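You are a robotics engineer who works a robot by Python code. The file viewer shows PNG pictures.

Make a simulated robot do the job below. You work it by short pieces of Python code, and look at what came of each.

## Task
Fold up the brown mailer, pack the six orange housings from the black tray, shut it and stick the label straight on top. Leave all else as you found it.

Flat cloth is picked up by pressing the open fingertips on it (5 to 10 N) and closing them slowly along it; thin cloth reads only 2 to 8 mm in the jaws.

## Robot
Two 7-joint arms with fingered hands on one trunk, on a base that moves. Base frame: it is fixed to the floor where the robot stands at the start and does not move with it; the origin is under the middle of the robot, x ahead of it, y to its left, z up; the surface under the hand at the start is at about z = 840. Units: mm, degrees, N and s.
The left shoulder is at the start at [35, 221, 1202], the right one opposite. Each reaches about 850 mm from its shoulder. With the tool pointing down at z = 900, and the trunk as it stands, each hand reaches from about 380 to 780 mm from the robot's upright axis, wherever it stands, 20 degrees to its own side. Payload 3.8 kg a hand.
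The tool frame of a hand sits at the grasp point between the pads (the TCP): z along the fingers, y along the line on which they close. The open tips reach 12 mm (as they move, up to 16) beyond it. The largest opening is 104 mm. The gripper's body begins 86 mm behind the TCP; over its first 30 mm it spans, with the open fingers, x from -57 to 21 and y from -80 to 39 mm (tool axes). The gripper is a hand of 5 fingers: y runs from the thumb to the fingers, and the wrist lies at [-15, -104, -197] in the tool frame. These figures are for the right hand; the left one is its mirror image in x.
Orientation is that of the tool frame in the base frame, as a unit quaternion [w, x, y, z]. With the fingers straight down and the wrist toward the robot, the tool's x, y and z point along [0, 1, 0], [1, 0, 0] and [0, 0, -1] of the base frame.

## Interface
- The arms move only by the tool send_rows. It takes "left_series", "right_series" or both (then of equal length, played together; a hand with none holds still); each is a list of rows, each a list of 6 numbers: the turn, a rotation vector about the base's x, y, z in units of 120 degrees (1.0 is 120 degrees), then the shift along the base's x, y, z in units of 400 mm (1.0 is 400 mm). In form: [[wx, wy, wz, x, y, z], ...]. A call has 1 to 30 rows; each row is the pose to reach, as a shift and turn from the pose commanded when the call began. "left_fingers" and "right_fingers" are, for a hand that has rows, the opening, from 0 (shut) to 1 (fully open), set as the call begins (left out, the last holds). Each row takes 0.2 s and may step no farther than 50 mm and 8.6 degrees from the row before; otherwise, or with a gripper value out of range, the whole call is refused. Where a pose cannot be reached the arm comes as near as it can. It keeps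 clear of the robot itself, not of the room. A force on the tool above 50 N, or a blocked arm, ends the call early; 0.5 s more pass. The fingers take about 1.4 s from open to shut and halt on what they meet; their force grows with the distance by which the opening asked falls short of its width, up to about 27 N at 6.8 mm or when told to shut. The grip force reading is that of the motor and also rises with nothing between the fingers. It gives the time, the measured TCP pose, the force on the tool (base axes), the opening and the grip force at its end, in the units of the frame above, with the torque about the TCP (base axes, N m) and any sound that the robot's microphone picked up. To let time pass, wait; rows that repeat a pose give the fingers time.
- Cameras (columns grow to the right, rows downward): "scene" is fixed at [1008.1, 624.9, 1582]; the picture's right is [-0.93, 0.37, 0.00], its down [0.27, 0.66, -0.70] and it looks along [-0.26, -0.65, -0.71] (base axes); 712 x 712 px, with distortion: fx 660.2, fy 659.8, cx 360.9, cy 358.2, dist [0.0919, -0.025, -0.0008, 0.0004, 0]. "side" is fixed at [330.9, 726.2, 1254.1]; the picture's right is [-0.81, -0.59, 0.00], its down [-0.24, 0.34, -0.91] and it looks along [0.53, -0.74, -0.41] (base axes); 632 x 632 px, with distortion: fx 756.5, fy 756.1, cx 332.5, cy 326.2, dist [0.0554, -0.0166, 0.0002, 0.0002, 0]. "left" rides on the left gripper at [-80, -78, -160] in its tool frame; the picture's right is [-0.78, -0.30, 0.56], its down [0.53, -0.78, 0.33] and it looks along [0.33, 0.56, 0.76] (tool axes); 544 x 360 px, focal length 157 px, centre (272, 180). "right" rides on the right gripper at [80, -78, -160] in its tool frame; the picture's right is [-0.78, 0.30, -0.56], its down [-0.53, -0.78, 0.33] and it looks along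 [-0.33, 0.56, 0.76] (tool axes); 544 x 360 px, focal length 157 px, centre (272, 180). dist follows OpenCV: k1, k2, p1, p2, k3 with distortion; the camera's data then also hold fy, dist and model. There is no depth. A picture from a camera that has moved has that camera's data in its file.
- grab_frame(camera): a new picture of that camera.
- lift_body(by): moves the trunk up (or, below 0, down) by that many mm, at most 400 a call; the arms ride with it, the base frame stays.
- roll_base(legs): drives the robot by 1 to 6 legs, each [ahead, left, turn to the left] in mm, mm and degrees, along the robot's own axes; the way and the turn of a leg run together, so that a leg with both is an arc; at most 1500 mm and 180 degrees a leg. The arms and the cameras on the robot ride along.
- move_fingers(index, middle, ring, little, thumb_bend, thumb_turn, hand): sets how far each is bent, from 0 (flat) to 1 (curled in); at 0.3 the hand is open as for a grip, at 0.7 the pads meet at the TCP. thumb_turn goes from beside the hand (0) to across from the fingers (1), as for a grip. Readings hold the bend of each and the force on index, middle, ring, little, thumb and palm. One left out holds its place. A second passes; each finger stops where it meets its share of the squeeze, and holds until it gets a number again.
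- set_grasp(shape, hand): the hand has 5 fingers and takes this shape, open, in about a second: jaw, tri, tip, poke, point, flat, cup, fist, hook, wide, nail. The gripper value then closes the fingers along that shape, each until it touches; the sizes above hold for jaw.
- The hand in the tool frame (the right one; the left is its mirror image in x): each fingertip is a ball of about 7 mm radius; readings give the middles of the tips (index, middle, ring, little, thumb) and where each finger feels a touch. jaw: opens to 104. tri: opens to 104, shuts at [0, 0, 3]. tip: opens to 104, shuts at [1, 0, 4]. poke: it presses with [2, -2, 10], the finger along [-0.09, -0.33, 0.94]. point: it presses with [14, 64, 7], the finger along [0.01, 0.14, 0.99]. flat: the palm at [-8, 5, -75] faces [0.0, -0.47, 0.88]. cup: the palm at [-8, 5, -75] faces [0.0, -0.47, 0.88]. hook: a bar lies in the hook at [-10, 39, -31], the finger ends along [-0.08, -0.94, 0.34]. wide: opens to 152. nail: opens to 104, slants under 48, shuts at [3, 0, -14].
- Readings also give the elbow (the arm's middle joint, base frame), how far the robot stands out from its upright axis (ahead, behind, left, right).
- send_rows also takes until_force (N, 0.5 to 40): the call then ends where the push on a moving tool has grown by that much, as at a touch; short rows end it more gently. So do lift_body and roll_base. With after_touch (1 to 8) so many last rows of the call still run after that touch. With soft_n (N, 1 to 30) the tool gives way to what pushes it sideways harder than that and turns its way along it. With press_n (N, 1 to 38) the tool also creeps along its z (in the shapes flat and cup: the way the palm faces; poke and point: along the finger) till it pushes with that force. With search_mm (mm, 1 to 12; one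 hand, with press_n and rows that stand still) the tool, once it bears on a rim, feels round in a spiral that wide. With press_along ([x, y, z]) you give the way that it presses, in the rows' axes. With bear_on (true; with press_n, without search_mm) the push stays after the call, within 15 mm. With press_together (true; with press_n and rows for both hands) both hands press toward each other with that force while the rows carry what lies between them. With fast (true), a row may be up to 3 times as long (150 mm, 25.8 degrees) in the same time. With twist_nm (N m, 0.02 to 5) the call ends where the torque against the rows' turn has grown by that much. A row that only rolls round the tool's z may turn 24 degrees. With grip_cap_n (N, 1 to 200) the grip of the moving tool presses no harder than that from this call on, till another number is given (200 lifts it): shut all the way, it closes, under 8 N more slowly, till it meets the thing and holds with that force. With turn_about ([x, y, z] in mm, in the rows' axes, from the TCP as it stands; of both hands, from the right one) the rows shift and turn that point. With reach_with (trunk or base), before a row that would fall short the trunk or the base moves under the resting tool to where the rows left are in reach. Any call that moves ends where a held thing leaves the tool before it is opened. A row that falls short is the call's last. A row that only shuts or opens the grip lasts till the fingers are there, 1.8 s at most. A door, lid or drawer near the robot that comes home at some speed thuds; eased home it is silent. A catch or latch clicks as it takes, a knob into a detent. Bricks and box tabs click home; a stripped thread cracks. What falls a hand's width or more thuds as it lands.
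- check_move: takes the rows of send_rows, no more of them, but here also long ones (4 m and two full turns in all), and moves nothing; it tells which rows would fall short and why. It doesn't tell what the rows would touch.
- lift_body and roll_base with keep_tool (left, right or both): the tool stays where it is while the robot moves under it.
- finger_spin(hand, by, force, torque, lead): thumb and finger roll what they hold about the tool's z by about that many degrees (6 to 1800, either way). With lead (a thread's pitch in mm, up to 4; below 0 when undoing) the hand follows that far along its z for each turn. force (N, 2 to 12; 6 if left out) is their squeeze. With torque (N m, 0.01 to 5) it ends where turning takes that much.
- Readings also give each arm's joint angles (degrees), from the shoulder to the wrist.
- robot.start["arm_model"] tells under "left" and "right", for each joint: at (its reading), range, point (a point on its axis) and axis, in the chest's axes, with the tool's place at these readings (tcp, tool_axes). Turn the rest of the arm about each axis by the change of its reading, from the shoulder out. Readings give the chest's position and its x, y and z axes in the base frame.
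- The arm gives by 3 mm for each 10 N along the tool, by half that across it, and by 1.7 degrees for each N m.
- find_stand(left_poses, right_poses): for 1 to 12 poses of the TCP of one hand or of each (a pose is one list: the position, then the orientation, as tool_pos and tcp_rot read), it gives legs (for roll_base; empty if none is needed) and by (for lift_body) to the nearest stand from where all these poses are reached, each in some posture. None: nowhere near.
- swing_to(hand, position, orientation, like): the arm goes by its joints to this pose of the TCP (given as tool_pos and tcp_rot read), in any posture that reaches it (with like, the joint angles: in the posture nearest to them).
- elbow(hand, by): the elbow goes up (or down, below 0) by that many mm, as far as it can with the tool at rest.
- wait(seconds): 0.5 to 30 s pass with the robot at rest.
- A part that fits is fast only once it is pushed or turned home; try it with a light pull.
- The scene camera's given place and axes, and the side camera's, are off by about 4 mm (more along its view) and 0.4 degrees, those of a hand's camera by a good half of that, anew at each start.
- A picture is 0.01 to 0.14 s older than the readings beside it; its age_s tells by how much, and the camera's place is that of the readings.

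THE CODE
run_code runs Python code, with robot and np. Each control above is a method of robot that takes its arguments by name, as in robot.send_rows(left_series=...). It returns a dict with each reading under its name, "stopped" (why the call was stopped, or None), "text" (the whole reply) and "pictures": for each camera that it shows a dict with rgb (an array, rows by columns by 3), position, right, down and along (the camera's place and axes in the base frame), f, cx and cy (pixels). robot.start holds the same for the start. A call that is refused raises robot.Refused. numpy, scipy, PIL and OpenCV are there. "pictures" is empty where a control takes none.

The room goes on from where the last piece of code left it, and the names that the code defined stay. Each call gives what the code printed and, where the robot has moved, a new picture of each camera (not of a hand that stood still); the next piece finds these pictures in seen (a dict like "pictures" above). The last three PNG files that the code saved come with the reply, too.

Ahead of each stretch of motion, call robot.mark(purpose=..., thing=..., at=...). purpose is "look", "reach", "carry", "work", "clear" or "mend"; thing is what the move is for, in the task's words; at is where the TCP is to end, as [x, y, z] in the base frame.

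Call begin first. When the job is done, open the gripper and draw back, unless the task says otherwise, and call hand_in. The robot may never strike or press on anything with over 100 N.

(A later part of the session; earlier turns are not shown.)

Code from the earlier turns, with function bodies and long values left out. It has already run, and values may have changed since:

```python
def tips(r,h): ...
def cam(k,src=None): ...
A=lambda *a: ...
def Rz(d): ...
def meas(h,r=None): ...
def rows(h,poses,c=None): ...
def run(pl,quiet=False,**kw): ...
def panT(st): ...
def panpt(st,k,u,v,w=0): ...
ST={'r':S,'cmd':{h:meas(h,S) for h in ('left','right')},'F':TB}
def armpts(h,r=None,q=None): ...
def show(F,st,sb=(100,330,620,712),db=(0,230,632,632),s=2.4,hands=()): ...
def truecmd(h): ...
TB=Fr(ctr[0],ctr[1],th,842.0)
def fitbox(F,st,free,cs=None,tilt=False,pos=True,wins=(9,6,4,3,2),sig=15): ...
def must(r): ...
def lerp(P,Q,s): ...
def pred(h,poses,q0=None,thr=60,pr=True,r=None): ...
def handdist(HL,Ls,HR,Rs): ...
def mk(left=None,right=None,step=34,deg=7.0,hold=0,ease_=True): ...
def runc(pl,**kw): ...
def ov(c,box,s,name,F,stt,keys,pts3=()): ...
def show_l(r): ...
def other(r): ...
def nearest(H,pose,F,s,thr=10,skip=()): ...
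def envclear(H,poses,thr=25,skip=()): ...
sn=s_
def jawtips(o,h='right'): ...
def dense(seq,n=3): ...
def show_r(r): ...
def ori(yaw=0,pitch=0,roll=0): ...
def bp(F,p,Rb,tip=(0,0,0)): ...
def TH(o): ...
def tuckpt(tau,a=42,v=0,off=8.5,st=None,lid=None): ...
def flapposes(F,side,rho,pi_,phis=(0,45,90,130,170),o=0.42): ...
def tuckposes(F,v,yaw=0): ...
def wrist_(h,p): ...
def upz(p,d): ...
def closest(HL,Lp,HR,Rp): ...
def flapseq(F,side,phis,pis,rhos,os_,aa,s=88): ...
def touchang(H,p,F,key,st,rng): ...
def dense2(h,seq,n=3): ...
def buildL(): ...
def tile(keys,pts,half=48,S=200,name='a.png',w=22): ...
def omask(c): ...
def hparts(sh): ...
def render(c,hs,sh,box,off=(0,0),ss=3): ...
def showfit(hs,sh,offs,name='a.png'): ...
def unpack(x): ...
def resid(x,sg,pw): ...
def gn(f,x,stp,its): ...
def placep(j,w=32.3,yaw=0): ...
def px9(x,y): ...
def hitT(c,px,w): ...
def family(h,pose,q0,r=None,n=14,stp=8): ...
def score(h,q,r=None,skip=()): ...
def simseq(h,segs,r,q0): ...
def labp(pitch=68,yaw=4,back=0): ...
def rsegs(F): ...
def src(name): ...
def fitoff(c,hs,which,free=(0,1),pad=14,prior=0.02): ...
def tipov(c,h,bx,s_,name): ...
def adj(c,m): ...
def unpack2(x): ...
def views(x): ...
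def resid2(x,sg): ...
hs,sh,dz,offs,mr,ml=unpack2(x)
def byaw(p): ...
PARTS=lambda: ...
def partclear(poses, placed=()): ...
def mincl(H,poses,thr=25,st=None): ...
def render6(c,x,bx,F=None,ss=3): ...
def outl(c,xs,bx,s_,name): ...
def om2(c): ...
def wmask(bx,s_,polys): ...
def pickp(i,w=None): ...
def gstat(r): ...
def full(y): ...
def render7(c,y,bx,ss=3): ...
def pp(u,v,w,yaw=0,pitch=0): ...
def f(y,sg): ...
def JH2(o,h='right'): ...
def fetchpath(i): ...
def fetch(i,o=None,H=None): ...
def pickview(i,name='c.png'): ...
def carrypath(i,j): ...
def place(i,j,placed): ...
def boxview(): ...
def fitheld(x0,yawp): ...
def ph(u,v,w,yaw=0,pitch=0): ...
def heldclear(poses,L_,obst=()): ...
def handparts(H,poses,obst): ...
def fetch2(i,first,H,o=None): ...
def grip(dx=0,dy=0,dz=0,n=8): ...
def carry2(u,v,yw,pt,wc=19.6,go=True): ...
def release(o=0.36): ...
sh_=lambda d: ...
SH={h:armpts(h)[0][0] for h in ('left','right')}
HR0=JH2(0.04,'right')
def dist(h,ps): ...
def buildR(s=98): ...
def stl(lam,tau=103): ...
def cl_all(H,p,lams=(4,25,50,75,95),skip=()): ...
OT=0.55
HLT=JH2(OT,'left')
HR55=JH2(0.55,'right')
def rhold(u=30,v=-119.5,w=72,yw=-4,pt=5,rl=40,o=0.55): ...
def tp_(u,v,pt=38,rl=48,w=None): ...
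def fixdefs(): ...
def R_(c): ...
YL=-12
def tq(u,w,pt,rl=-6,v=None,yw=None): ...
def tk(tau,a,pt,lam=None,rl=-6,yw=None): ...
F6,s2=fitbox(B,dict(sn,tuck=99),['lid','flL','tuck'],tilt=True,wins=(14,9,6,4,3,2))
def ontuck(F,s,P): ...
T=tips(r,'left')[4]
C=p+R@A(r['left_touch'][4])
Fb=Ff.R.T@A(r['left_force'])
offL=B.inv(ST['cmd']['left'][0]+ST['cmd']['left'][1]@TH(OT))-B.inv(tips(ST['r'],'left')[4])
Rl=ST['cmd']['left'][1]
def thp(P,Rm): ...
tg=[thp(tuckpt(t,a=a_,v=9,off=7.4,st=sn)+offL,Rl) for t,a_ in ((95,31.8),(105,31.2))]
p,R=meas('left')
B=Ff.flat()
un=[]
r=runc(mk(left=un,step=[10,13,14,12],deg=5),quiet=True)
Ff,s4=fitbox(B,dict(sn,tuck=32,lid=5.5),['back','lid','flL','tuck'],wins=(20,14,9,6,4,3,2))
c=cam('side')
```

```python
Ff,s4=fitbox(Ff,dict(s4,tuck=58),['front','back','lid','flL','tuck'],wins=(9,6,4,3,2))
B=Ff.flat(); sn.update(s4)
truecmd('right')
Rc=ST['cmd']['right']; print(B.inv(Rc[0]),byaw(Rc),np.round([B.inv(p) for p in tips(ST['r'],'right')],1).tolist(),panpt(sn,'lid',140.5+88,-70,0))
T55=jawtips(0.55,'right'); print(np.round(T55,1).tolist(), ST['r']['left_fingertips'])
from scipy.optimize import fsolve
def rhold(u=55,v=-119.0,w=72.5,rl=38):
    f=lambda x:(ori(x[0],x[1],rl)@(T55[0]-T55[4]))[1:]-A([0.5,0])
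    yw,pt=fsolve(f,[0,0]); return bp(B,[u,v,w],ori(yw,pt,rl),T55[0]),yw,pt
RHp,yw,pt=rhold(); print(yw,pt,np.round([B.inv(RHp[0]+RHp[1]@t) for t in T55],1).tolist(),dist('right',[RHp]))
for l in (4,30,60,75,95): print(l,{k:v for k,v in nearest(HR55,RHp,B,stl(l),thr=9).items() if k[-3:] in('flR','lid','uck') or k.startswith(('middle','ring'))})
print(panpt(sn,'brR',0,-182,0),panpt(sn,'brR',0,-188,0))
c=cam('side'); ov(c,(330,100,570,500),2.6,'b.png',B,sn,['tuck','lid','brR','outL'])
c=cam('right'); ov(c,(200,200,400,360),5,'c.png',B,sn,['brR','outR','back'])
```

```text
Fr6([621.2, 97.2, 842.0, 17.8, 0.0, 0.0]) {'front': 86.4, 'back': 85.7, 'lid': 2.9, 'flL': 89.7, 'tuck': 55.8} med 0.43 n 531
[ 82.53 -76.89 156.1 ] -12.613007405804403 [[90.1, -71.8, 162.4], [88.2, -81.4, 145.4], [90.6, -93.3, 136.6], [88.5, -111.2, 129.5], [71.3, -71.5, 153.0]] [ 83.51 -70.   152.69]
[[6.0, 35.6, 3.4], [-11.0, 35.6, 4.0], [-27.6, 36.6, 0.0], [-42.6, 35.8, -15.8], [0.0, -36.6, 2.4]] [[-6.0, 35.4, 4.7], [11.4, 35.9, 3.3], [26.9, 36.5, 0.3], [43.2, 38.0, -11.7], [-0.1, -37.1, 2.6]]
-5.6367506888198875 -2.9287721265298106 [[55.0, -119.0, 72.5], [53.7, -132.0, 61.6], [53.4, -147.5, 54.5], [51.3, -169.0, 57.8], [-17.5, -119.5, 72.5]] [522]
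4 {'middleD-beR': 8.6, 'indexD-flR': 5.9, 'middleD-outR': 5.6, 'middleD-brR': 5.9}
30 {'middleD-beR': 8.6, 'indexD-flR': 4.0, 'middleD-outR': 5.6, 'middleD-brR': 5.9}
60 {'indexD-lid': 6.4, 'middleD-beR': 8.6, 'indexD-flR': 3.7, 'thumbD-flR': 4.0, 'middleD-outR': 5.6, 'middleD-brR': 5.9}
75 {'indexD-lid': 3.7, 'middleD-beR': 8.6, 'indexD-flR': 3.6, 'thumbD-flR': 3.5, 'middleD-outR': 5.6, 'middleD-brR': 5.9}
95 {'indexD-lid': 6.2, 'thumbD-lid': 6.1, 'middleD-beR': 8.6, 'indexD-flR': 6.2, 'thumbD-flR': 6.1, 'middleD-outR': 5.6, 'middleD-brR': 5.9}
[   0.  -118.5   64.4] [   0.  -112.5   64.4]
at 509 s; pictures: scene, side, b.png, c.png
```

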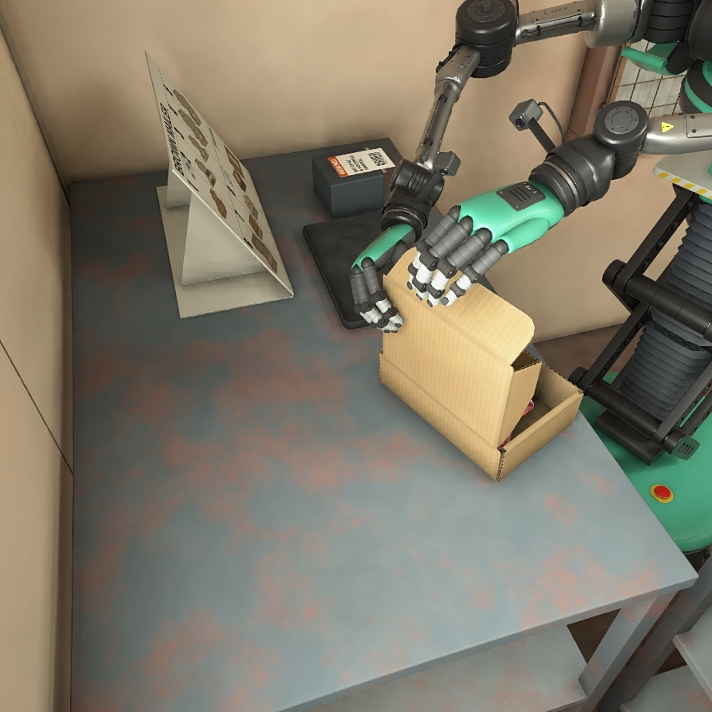

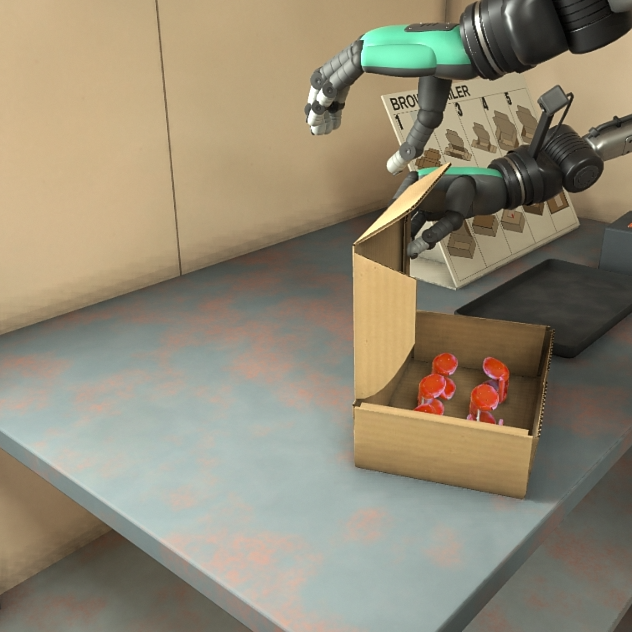

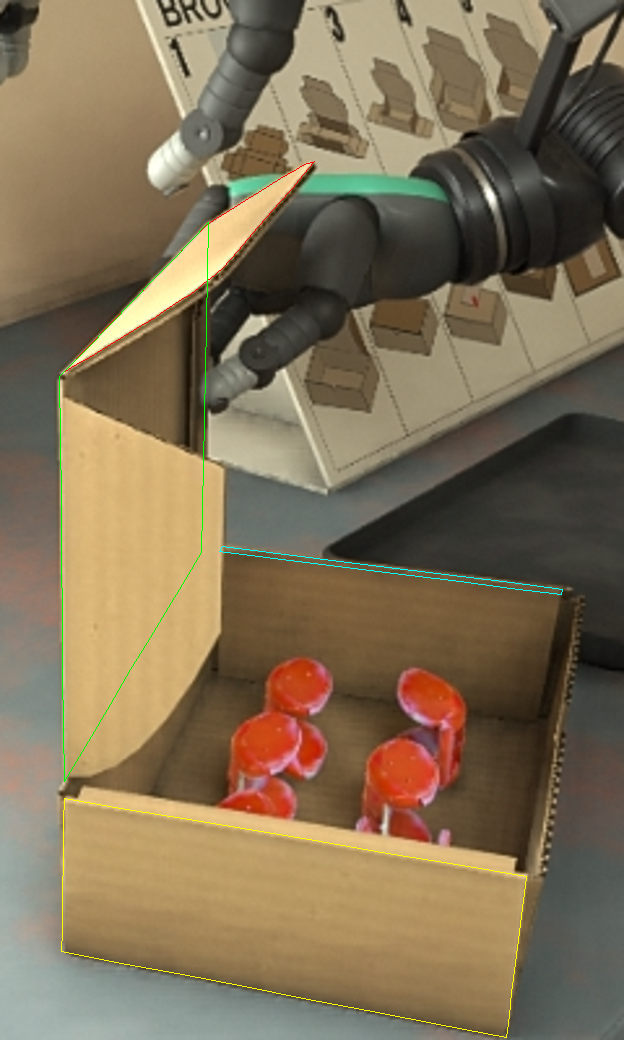

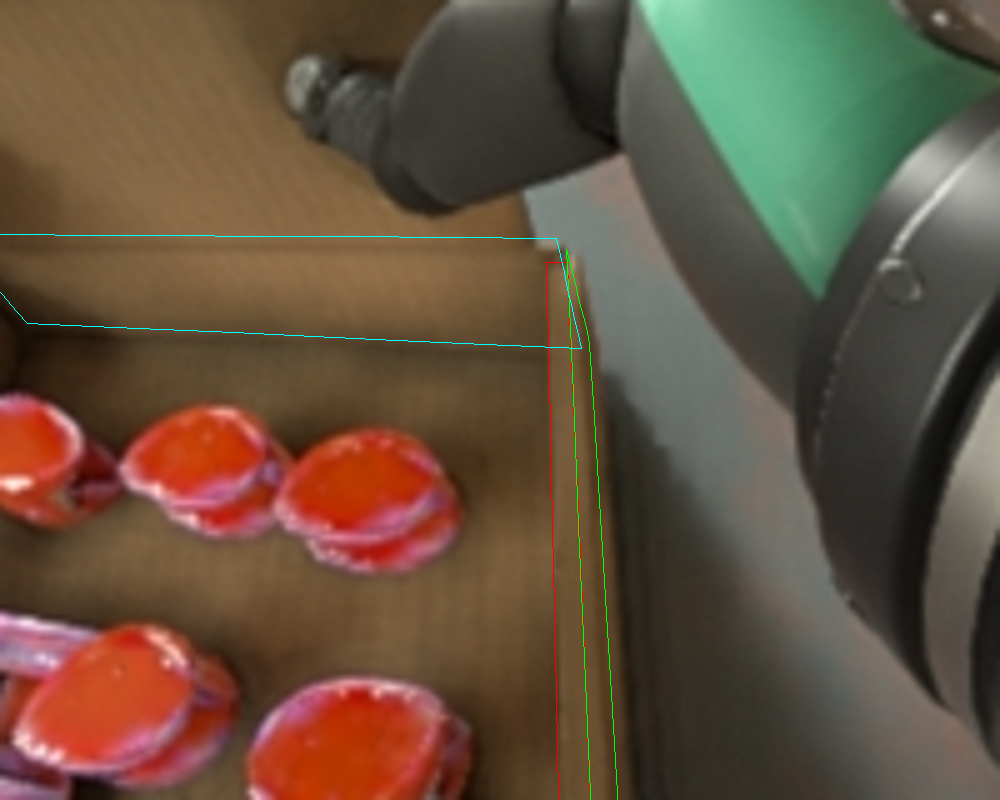

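```python
Rm=Rc[1]; rowsR=[]
for f_,tu,tv,tw in ((0,70.5,-71.5,153),(.2,60,-77,153),(.45,47,-88,153),(.7,34,-105,152),(.92,23,-122,150)):
    o=0.04+f_*0.51; rowsR.append((B.p([tu,tv,tw])-Rm@TH(o),Rm))
print([np.round(B.inv(p[0]+p[1]@jawtips(0.04+f_*.51,'right')[0])).tolist() for p,f_ in zip(rowsR,(0,.2,.45,.7,.92))])
hov=(RHp[0]+B.R@A([0,-4,13.]),RHp[1])
mid1=bp(B,[14,-136,138],ori(-2,14,50),TH(.55)); mid2=bp(B,[-8,-131,106],ori(-5,4,42),TH(.55))
sv=ST['cmd']['right']; ST['cmd']['right']=rowsR[-1]; tail=mk(right=[mid1,mid2,hov],step=[20,20,13],deg=6,ease_=False)['right']; ST['cmd']['right']=sv
s=dict(sn,flR=91)
print([mincl(HR55,[p],st=s) for p in tail],envclear(HR55,tail,thr=25),handdist(HLT,[ST['cmd']['left']]*len(tail),HR55,tail)); pred('right',[mid1,mid2,hov])
assert mincl(HR55,tail,st=s)[1]>3
robot.mark(purpose='reach',thing='brown mailer, right side wall top (hold)',at=RHp[0].round().tolist())
r=runc({'right':rowsR+tail},right_fingers=0.55,grip_cap_n=200,quiet=True); show_r(r); other(r)
Ff,s4=fitbox(B,s,['front','back','lid','flL','tuck','flR'],wins=(14,9,6,4,3,2))
a,b=show(Ff,s4,sb=(330,170,650,500),db=(300,100,632,500),s=2.5)
c=cam('right'); ov(c,(170,130,370,330),4.5,'c.png',Ff,s4,['brR','outR','flR'])
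```

```text
[[89.0, -71.0, 161.0], [89.0, -79.0, 163.0], [88.0, -93.0, 166.0], [88.0, -113.0, 167.0], [88.0, -132.0, 168.0]]
[('thumbD-flR', 21.8), ('', 25), ('indexD-flR', 23.2), ('indexD-flR', 18.3), ('indexD-flR', 13.2), ('indexD-flR', 8.1)] {} [128, 124, 120, 117, 116, 115]
  right q_end [122, 21, -166, 78, 66, 18, 119] margin [48, 44, -19, 61, 93, 97, 53] {}
None F [0.3, -0.6, 0.1] ff [0.6, 0.0, 0.1, 0.0, 0.0, 0.0] gap 57.1 LF [0.0, 0.1, 0.4] []
[[57.2, -122.5, 83.8], [55.6, -135.4, 74.6], [54.0, -150.6, 66.4], [-16.2, -122.2, 83.8]]
['clock: 512.2']
Fr6([610.3, 95.4, 842.0, 11.5, 0.0, 0.0]) {'front': 86.2, 'back': 86.0, 'lid': 3.4, 'flL': 89.5, 'tuck': 56.0, 'flR': 34.6} med 0.41 n 564
at 512 s; pictures: scene, right, side, a.png, b.png, c.png
```

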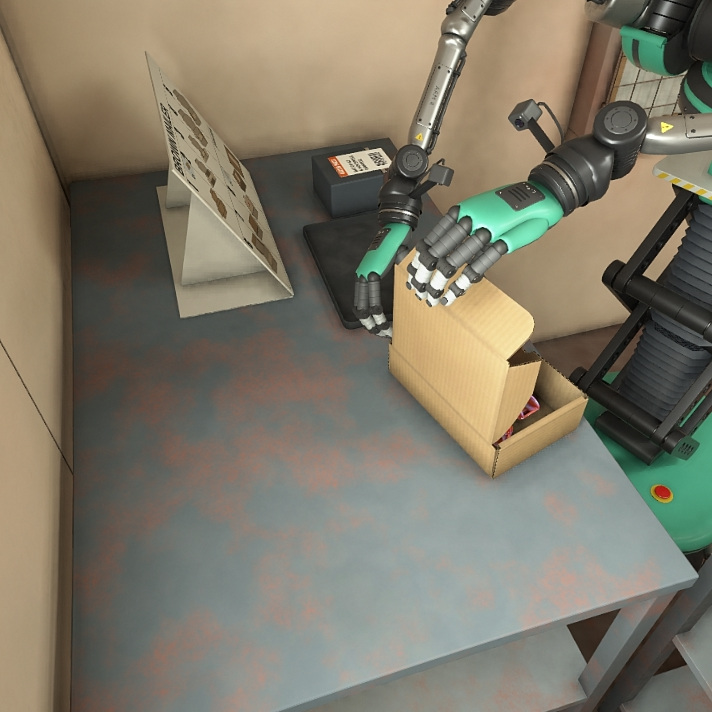

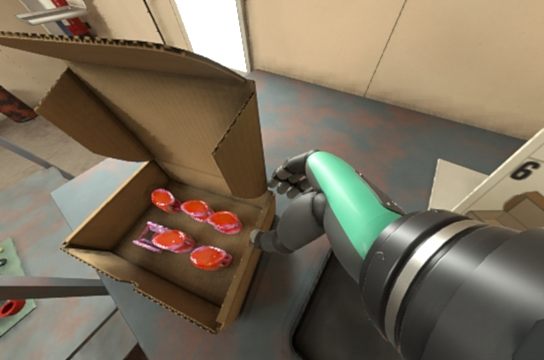

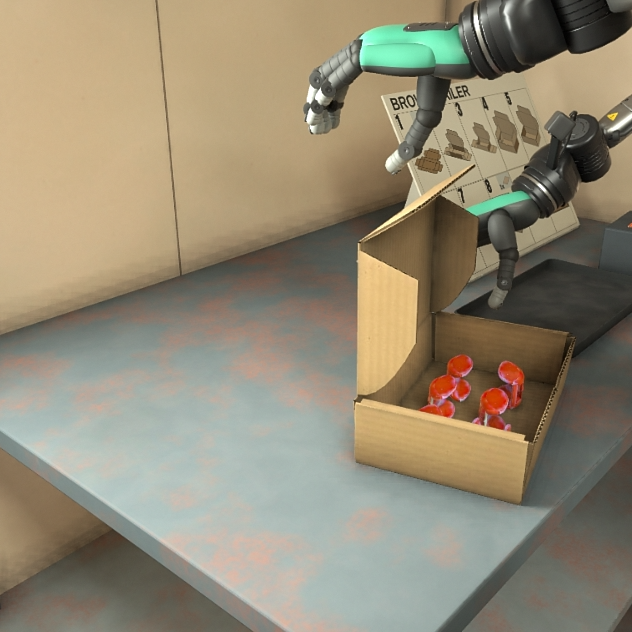

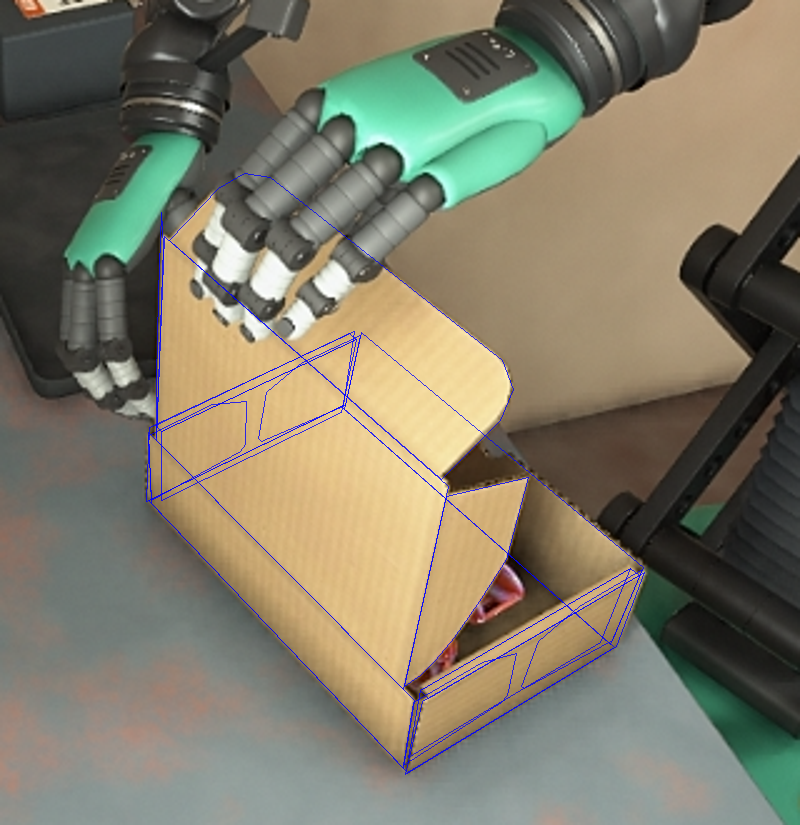

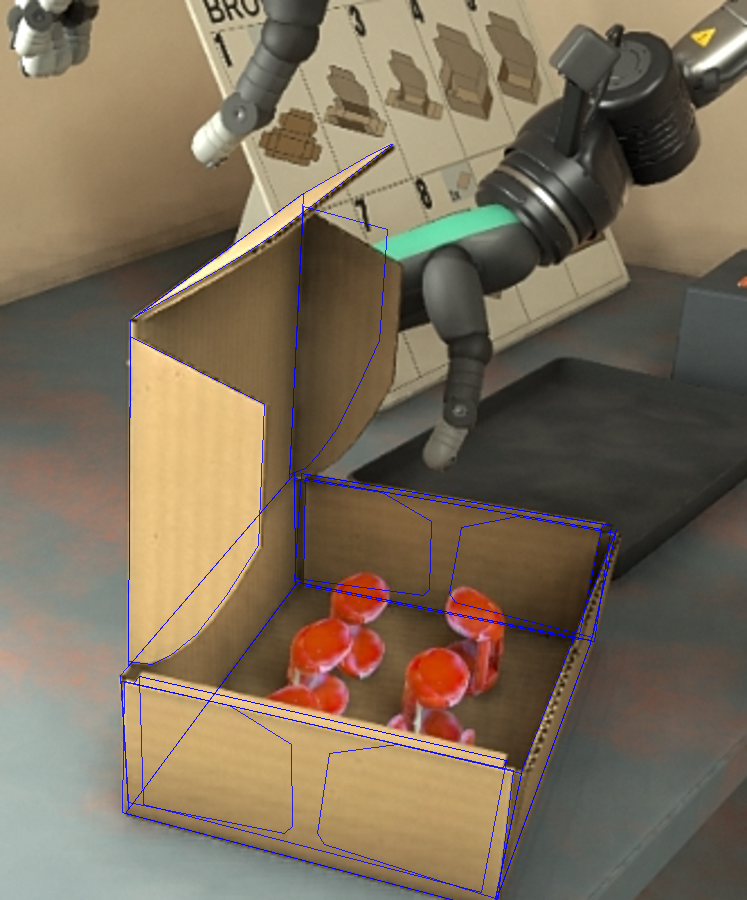

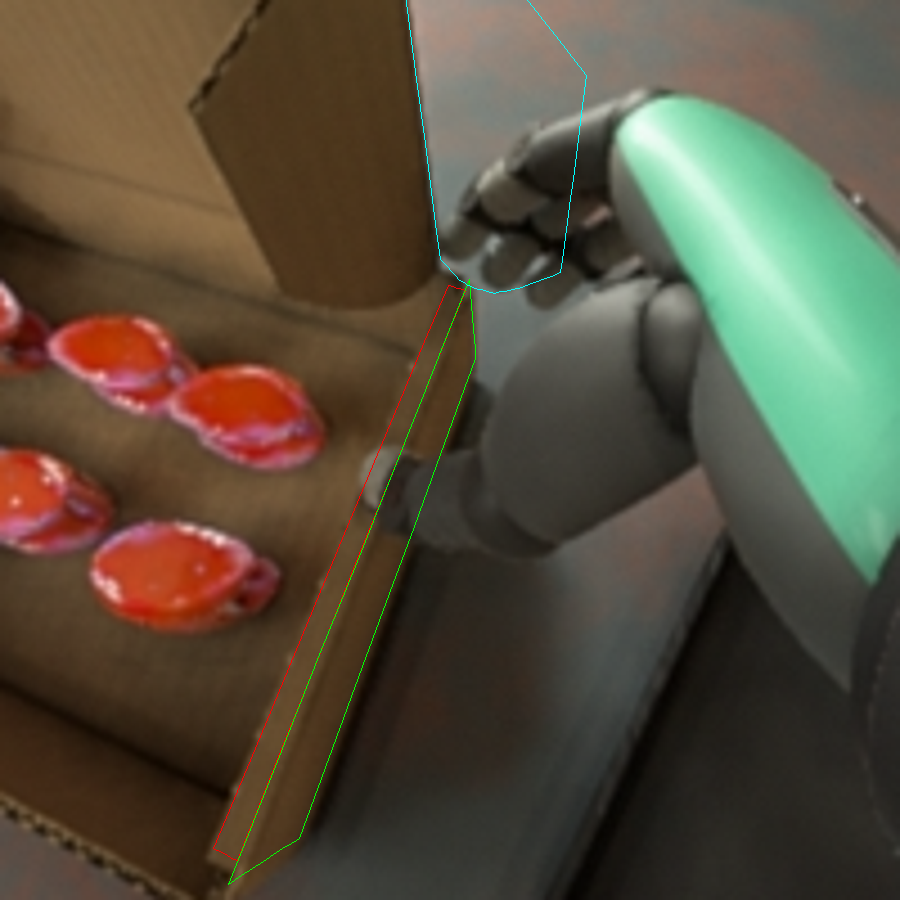

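```python
Ff,s4=fitbox(Ff,dict(s4,flR=95),['front','back','lid','flL','tuck','flR'],wins=(6,4,3,2),cs=[cam('scene'),cam('side'),adj(cam('right'),mr)])
Ff,s4=fitbox(Ff,s4,['front','back','lid','flL','tuck','flR'],wins=(3,2))
B=Ff.flat(); sn.update(s4); r=ST['r']; print(TB.inv(B.o),B.th-TB.th)
print(np.round([B.inv(p) for p in tips(r,'right')],1).tolist(),r.get('right_touch'),r['right_joint angles'],r['right_fingertips'],r['right_elbow'])
print(np.round([B.inv(p) for p in tips(r,'left')],1).tolist(),ontuck(B,sn,tips(r,'left')[4]),r['left_joint angles'])
print(nearest(HR55,meas('right'),B,sn,thr=10))
c=adj(cam('right'),mr); ov(c,(170,100,370,330),4.5,'c.png',B,sn,['brR','outR','flR'])
c=cam('side'); ov(c,(330,150,600,420),3.5,'b.png',B,sn,['flR','lid','brR','flL'])
for h in ('left','right'): SH[h]=armpts(h)[0][0]; print(B.inv(SH[h]).round())
```

```text
Fr6([610.1, 93.7, 842.0, 11.4, 0.0, 0.0]) {'front': 86.1, 'back': 85.5, 'lid': 3.9, 'flL': 87.8, 'tuck': 57.2, 'flR': 101.9} med 0.51 n 888
Fr6([610.0, 95.2, 842.0, 11.4, 0.0, 0.0]) {'front': 86.4, 'back': 85.8, 'lid': 3.6, 'flL': 89.5, 'tuck': 56.3, 'flR': 101.7} med 0.41 n 581
[-153.53  -77.64    0.  ] 16.238390432345927
[[81.8, -115.6, 83.8], [81.8, -128.6, 74.6], [81.8, -143.8, 66.4], [85.3, -163.0, 66.6], [8.8, -123.5, 83.8]] [[10.4, 36.3, 9.4], None, None, None, None] [115.2, 33.9, -146.5, 78.1, 7.5, 9.7, 161.3] [[5.5, 36.4, 3.9], [-10.4, 36.1, 3.1], [-27.5, 35.8, 0.2], [-42.5, 38.4, -12.0], [0.1, -36.8, 3.3]] [398.6, -339.5, 1262.2]
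[[149.5, 13.3, 293.2], [149.7, 30.8, 292.8], [149.2, 46.5, 294.1], [145.4, 64.0, 303.7], [84.6, 17.5, 260.5]] [24.7 17.5 39.7] [115.1, 12.1, -114.9, 66.3, 54.6, -38.1, 79.7]
{'middleD-back': 7.9, 'indexD-lid': 0.1, 'middleD-beR': 9.4, 'indexD-flR': 0.1, 'middleD-outR': 6.1, 'middleD-brR': 7.5}
[-604.  177.  358.]
[-552. -263.  357.]
at 512 s; pictures: c.png, b.png
```

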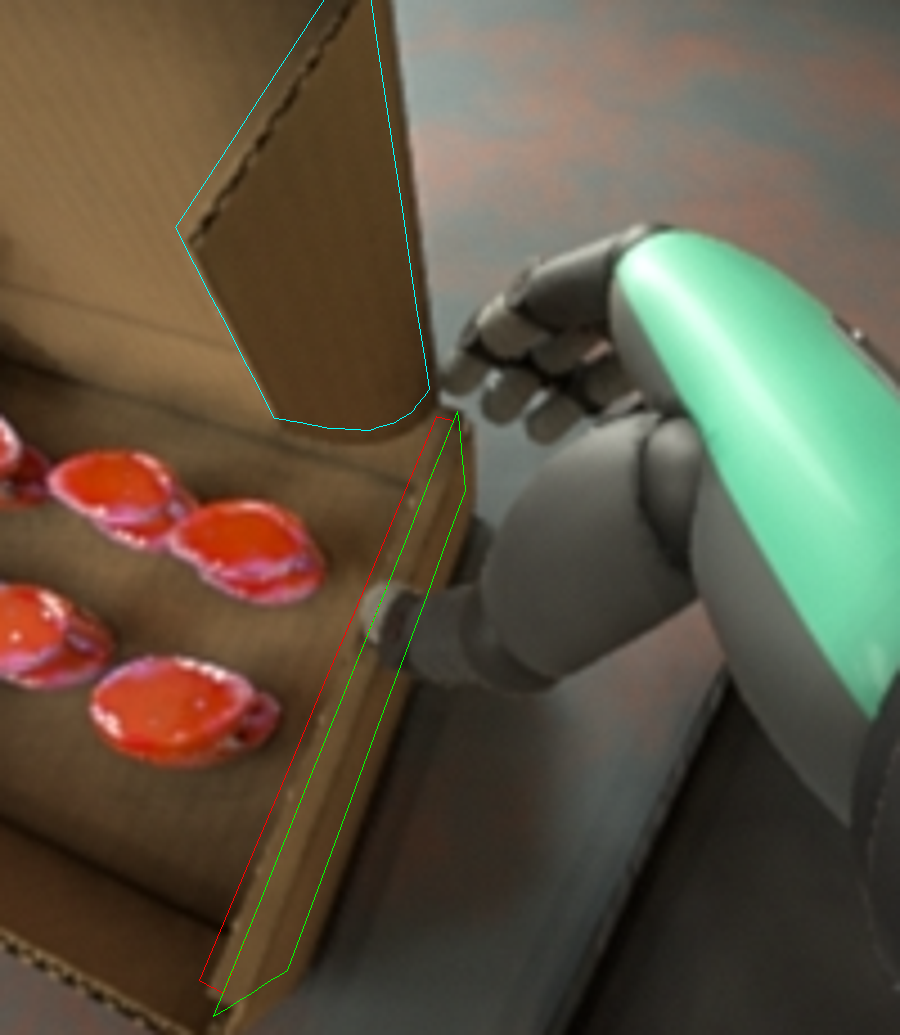

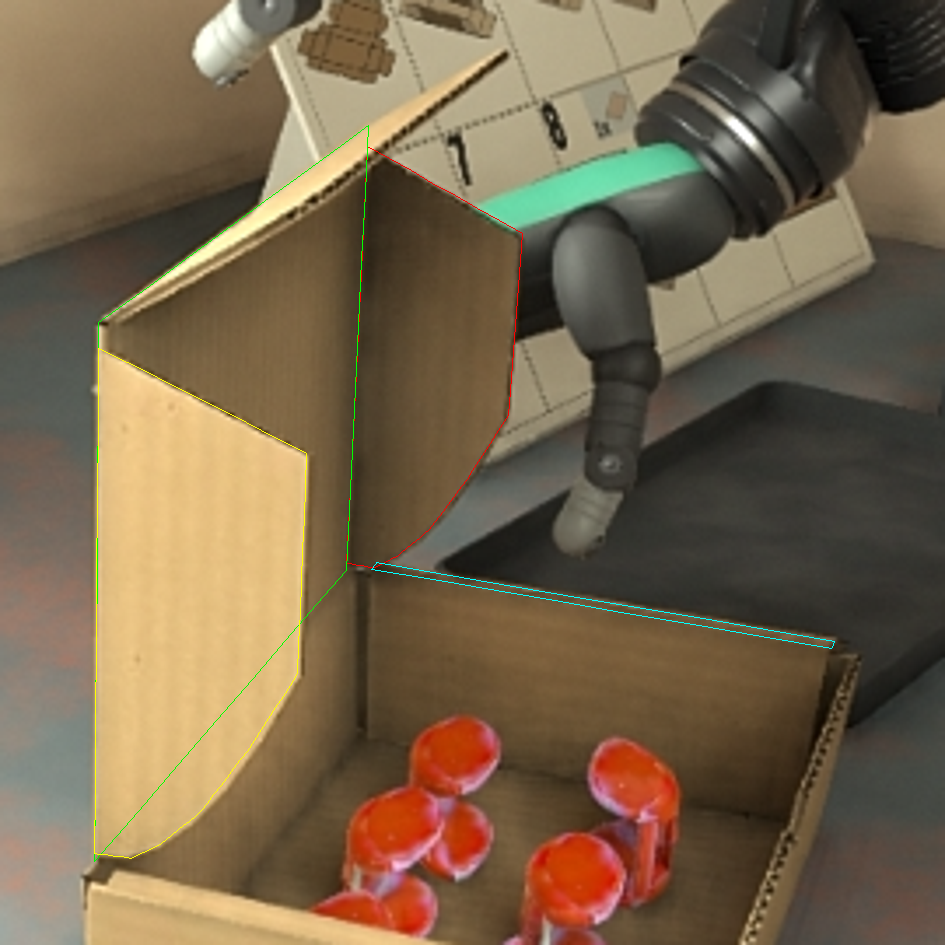

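```python
truecmd('right'); q0=A(ST['r']['right_joint angles'])
for rl in (28,38,48):
    p,yw,pt=rhold(u=48,rl=rl); print(rl,round(yw,1),round(pt,1),dist('right',[p]))
    for q in family('right',p,q0,n=8)[::2]: print('    ',np.round(q).astype(int).tolist(),score('right',q,skip=('table','tray','parts')))
    print(robot.check_move(right_series=rows('right',[(p[0]+[0,0,10],p[1]),(p[0]+[0,0,-10],p[1])]))['text'][:120])
```

```text
28 -5.0 -1.7 [472]
     [131, 3, -179, 92, -62, -16, 264] (-92, 238, 'card1')
     [130, 13, -170, 92, -49, -9, 241] (-69, 238, 'card1')
     [129, 18, -166, 92, -29, -6, 217] (-45, 238, 'card1')
     [128, 20, -164, 92, -8, -5, 193] (-21, 238, 'card1')
     [127, 23, -161, 92, 13, -5, 169] (-14, 238, 'card1')
     [126, 26, -158, 92, 34, -7, 145] (-11, 238, 'card1')
     [123, 30, -152, 92, 53, -10, 121] (-5, 238, 'card1')
     [116, 39, -139, 92, 63, -18, 100] (8, 238, 'card1')
     [102, 47, -119, 92, 63, -29, 86] (28, 219, 'disp')
right hand would fall short: row 1, 2 (row 1: joint 3, 7 at its end (1 is at the shoulder); short by 27.0 mm and 10.0 de
38 -5.6 -2.9 [476]
     [126, 21, -168, 91, -67, -15, 257] (-85, 218, 'card1')
     [123, 30, -158, 91, -54, -7, 234] (-62, 218, 'card1')
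     [121, 33, -154, 91, -34, -5, 210] (-38, 218, 'card1')
     [120, 35, -151, 91, -13, -4, 187] (-15, 218, 'card1')
     [119, 37, -149, 91, 9, -4, 163] (-2, 218, 'card1')
     [118, 38, -147, 91, 30, -4, 140] (0, 218, 'card1')
     [115, 41, -142, 91, 51, -6, 116] (5, 218, 'card1')
     [108, 46, -131, 91, 65, -12, 94] (16, 210, 'disp')
     [94, 52, -110, 91, 68, -21, 80] (37, 186, 'disp')
right hand would fall short: row 1 (row 1: joint 3, 7 at its end (1 is at the shoulder); short by 12.0 mm and 3.0 degree
48 -6.7 -4.5 [484]
     [113, 42, -145, 89, 91, 7, 80] (2, 188, 'disp')
     [107, 47, -135, 89, 75, 1, 89] (12, 185, 'disp')
     [107, 47, -134, 89, 52, 0, 112] (13, 184, 'disp')
     [106, 47, -133, 89, 30, 0, 134] (14, 184, 'disp')
     [106, 48, -133, 89, 7, 0, 157] (14, 184, 'disp')
     [106, 48, -133, 89, -16, 0, 179] (-7, 183, 'disp')
     [106, 48, -133, 89, -38, 0, 202] (-30, 183, 'disp')
     [106, 48, -132, 89, -61, 1, 224] (-52, 183, 'disp')
     [104, 49, -129, 89, -84, 2, 245] (-73, 180, 'disp')
every row is in reach
right fingertips at the last pose, as now bent (base frame): [[680.0, -12.0, 904.0], [682.0, -23.0
at 512 s; pictures: scene, side
```

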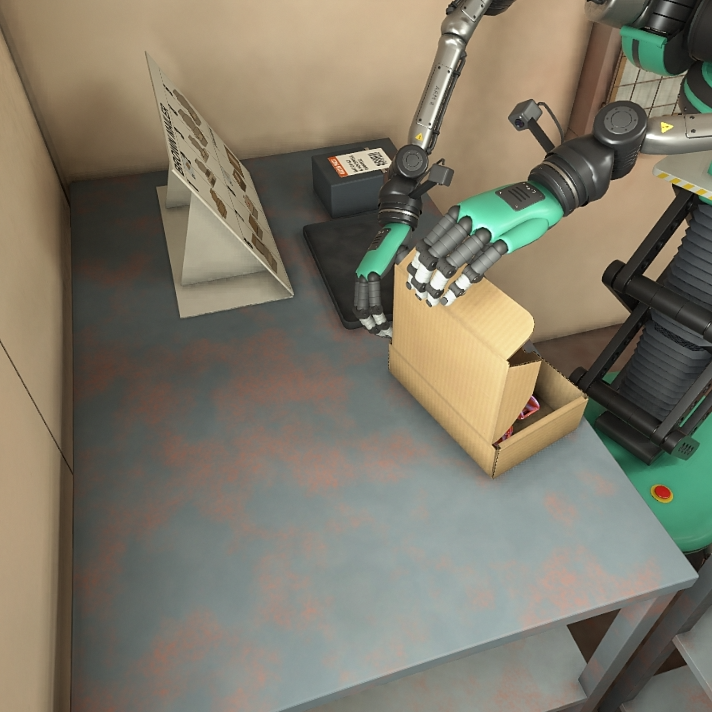

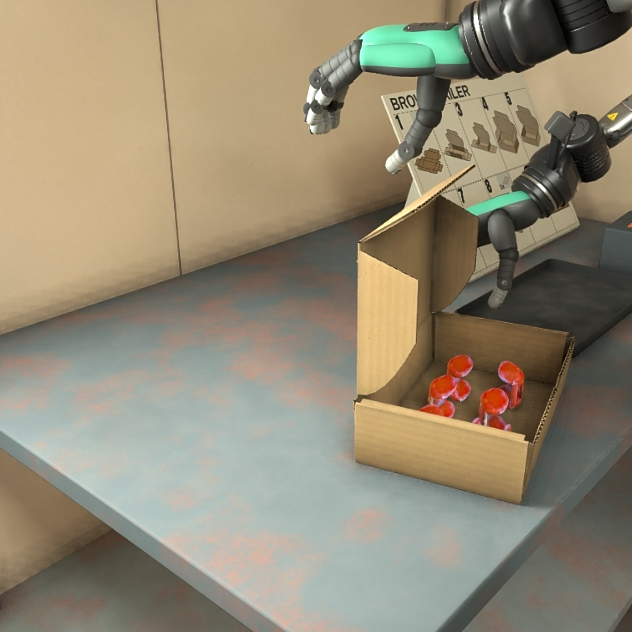

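```python
truecmd('left')
RHp,yw,pt=rhold(u=48,v=-118.7,rl=47); vt=0
def tk(th,tau,a,off,pt=25,yw=-4,rl=0,st=None,F=None):
    st=st or sn
    return bp(F or B,tuckpt(tau,a=a,v=vt,off=off,st=st,lid=th+90-st['back']),ori(yw,pt,rl),TH(OT))
Rc=ST['cmd']['right']
hov=(RHp[0]+B.R@A([0,-0.5,4.5]),RHp[1]); m1=lerp(Rc,hov,0.5); m1=(m1[0]+B.R@A([0,-4,2]),m1[1])
L0=tk(-0.6,56,46,13,pt=26,rl=-2); Lc=ST['cmd']['left']
pl=mk(left=[lerp(Lc,L0,.5),L0],right=[m1,hov],step=12,deg=4)
print(len(pl['left']),[mincl(HR55,[p],st=sn) for p in pl['right']],mincl(HLT,pl['left'],st=sn))
print(robot.check_move(right_series=rows('right',pl['right']+[upz(RHp,-10)]))['text'][:100])
robot.mark(purpose='reach',thing='brown mailer, right side wall top (hold) and tuck flap',at=RHp[0].round().tolist())
r=must(runc(pl,quiet=True)); show_r(r); print(r['right_joint angles'])
Ff,s4=fitbox(B,sn,['front','back','lid','flL','tuck','flR'],wins=(6,4,3,2))
print(np.round([Ff.inv(p) for p in tips(r,'right')],1).tolist())
c=adj(cam('right'),mr); ov(c,(190,140,350,300),6,'c.png',Ff,s4,['brR','outR'],pts3=[Ff.p([*Ff.inv(tips(r,'right')[i])[:2],65.5]) for i in (0,4)])
c=cam('side'); ov(c,(430,240,600,380),6,'b.png',Ff,s4,['brR'])
```

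```text
5 [('indexD-flR', 2.9), ('indexD-flR', 7.0), ('middleD-outR', 7.2), ('middleD-outR', 4.8), ('thumbD-outR', 3.8)] ('thumbD-tuck', 4.3)
every row is in reach
right fingertips at the last pose, as now bent (base frame): [[680.0, -11.0, 9
None F [0.5, 0.0, 0.4] ff [0.1, 0.1, 0.0, 0.0, 0.0, 0.0] gap 56.6 LF [0.2, 0.1, 0.1] []
[[48.2, -119.3, 77.1], [48.3, -130.9, 65.7], [46.6, -144.6, 55.1], [-23.5, -118.9, 77.1]]
[108.5, 46.6, -135.6, 89.6, 7.8, -0.2, 157.3]
Fr6([603.6, 95.7, 842.0, 9.1, 0.0, 0.0]) {'front': 86.1, 'back': 86.1, 'lid': 3.4, 'flL': 89.2, 'tuck': 55.9, 'flR': 101.5} med 0.3 n 580
[[59.1, -118.8, 77.1], [59.8, -130.4, 65.7], [58.6, -144.1, 55.1], [60.5, -163.3, 52.3], [-12.4, -121.3, 77.1]]
at 514 s; pictures: scene, right, left, side, c.png, b.png
```

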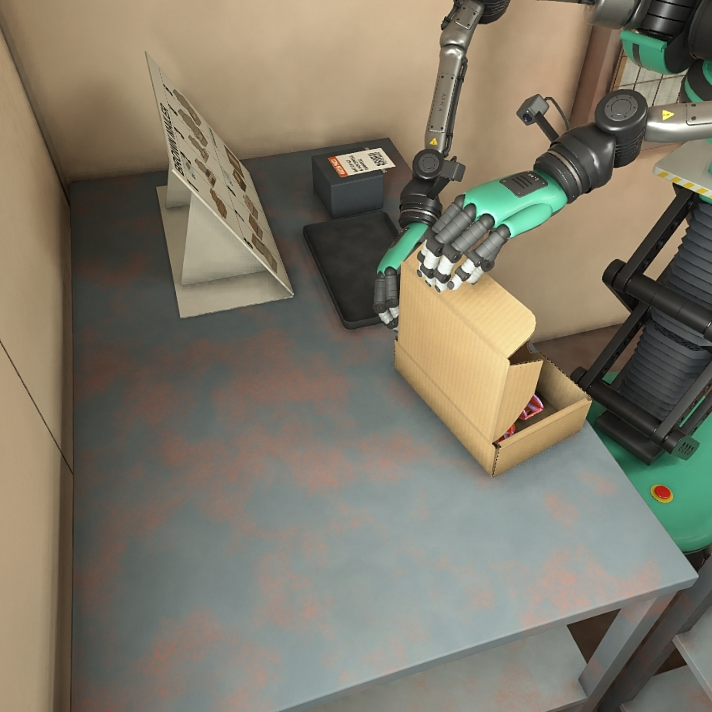

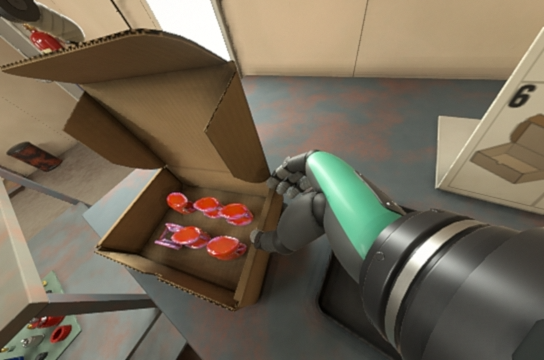

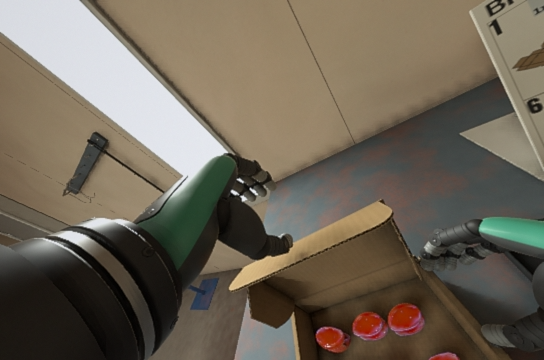

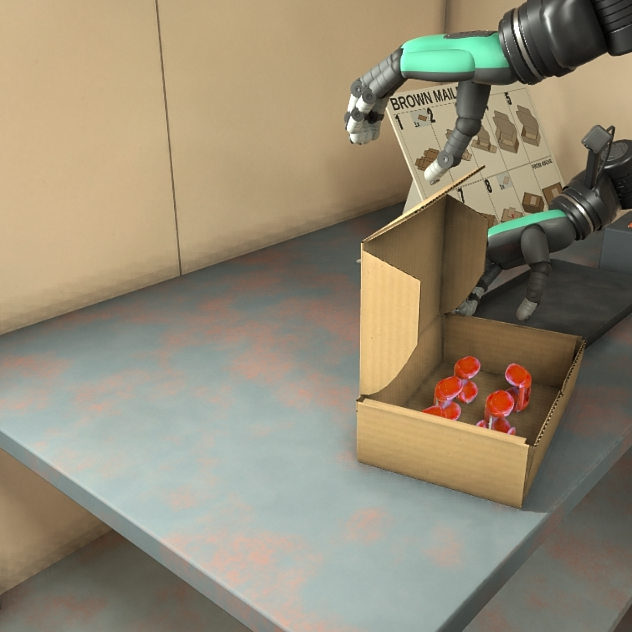

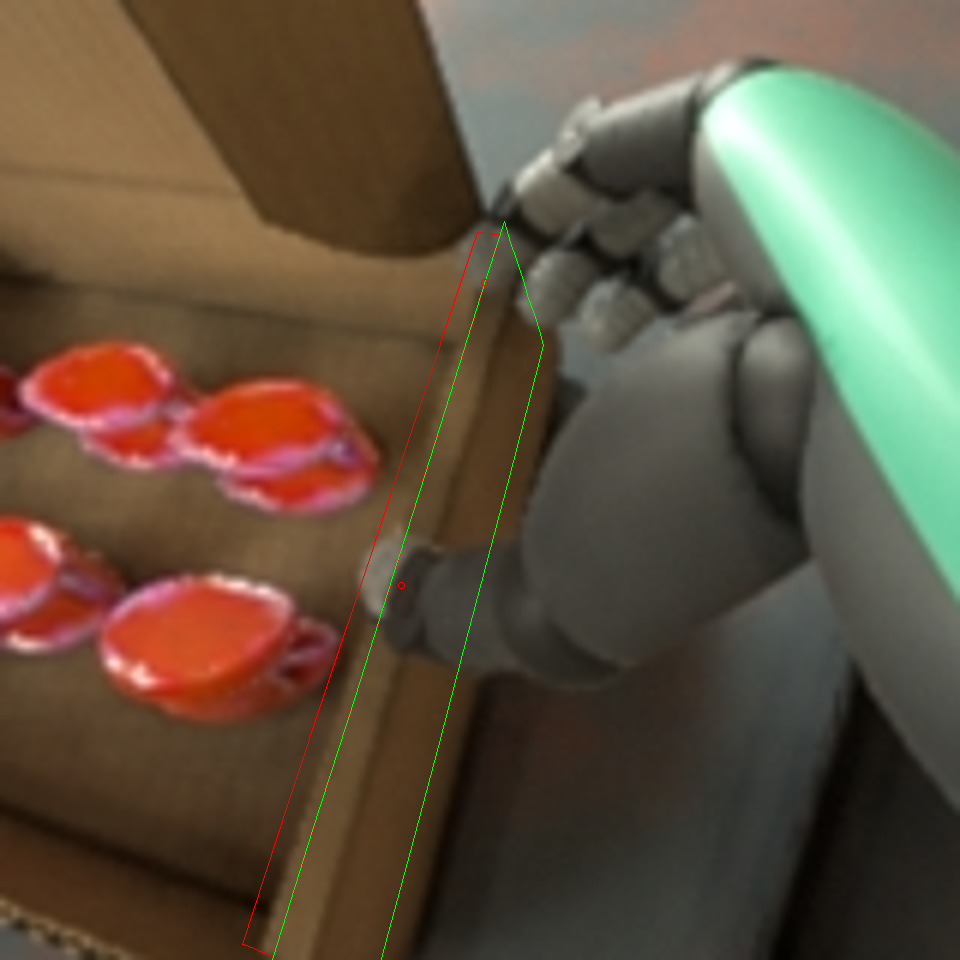

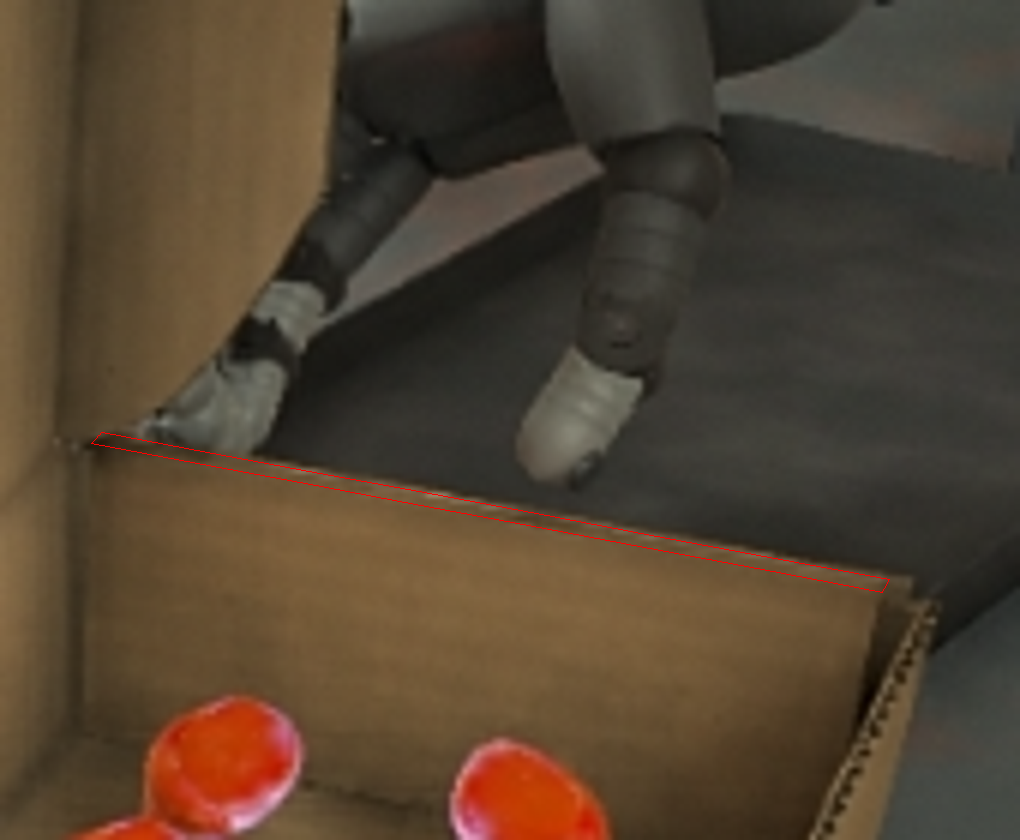

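```python
B=Ff.flat(); sn.update(s4)
Rc=ST['cmd']['right']; Pi=Rc[0]+Rc[1]@T55[0]; Rn=Rz(-1.5)@Rc[1]
p1=(Pi+B.R@A([0,-0.3,-2.5])-Rn@T55[0],Rn)
pl={'right':[p1]+[upz(p1,-3.0*i) for i in range(1,7)]}
robot.mark(purpose='work',thing='brown mailer, right side wall top (hold)',at=upz(p1,-2.5)[0].round().tolist())
r=run(pl,until_force=17,quiet=True); show_r(r); print(r.get('right_touch'),r['right_wrist_torque'],r['right_joint angles']); other(r)
for h in ('left','right'): c_=truecmd(h); print(h,(B.inv(c_[0])-B.inv(meas(h)[0])).round(1))
Ff,s4=fitbox(B,sn,['front','back','lid','flL','tuck','flR'],wins=(6,4,3,2))
print(np.round([Ff.inv(p) for p in tips(r,'right')],1).tolist(),ontuck(Ff,s4,tips(r,'left')[4]))
c=cam('side'); ov(c,(430,240,600,380),6,'b.png',Ff,s4,['brR'])
```

```text
stopped in row 7 (right hand): the force on the tool changed by as much as was asked; the commanded pose now lies on the row's line, as far along as the tool got F [0.0, -1.3, 7.2] ff [1.8, 0.1, 0.0, 0.1, 5.0, 0.0] gap 58.6 LF [-0.6, -0.9, -0.7] []
[[59.7, -118.7, 73.6], [59.1, -130.0, 62.6], [57.6, -143.6, 52.0], [-12.9, -119.4, 74.0]]
[[1.1, 39.6, 12.5], None, None, None, [-5.0, -40.2, 10.3]] [0.02, 0.15, -0.05] [107.2, 46.9, -134.3, 89.9, 8.6, -2.0, 156.7]
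['clock: 515.7', "stopped in row 7 (right hand): the force on the tool changed by as much as was asked; the commanded pose now lies on the row's line, as far along as the tool got"]
left [-0.8 -0.5 -0.9]
right [-0.7 -0.6 -3.5]
Fr6([603.4, 96.1, 842.0, 9.1, 0.0, 0.0]) {'front': 86.3, 'back': 85.9, 'lid': 3.6, 'flL': 89.3, 'tuck': 55.9, 'flR': 101.4} med 0.46 n 584
[[59.9, -119.1, 73.6], [59.4, -130.3, 62.6], [57.9, -144.0, 52.0], [59.4, -163.2, 49.1], [-12.6, -119.7, 74.0]] [40.3  1.  16.7]
at 516 s; pictures: scene, right, side, b.png
```

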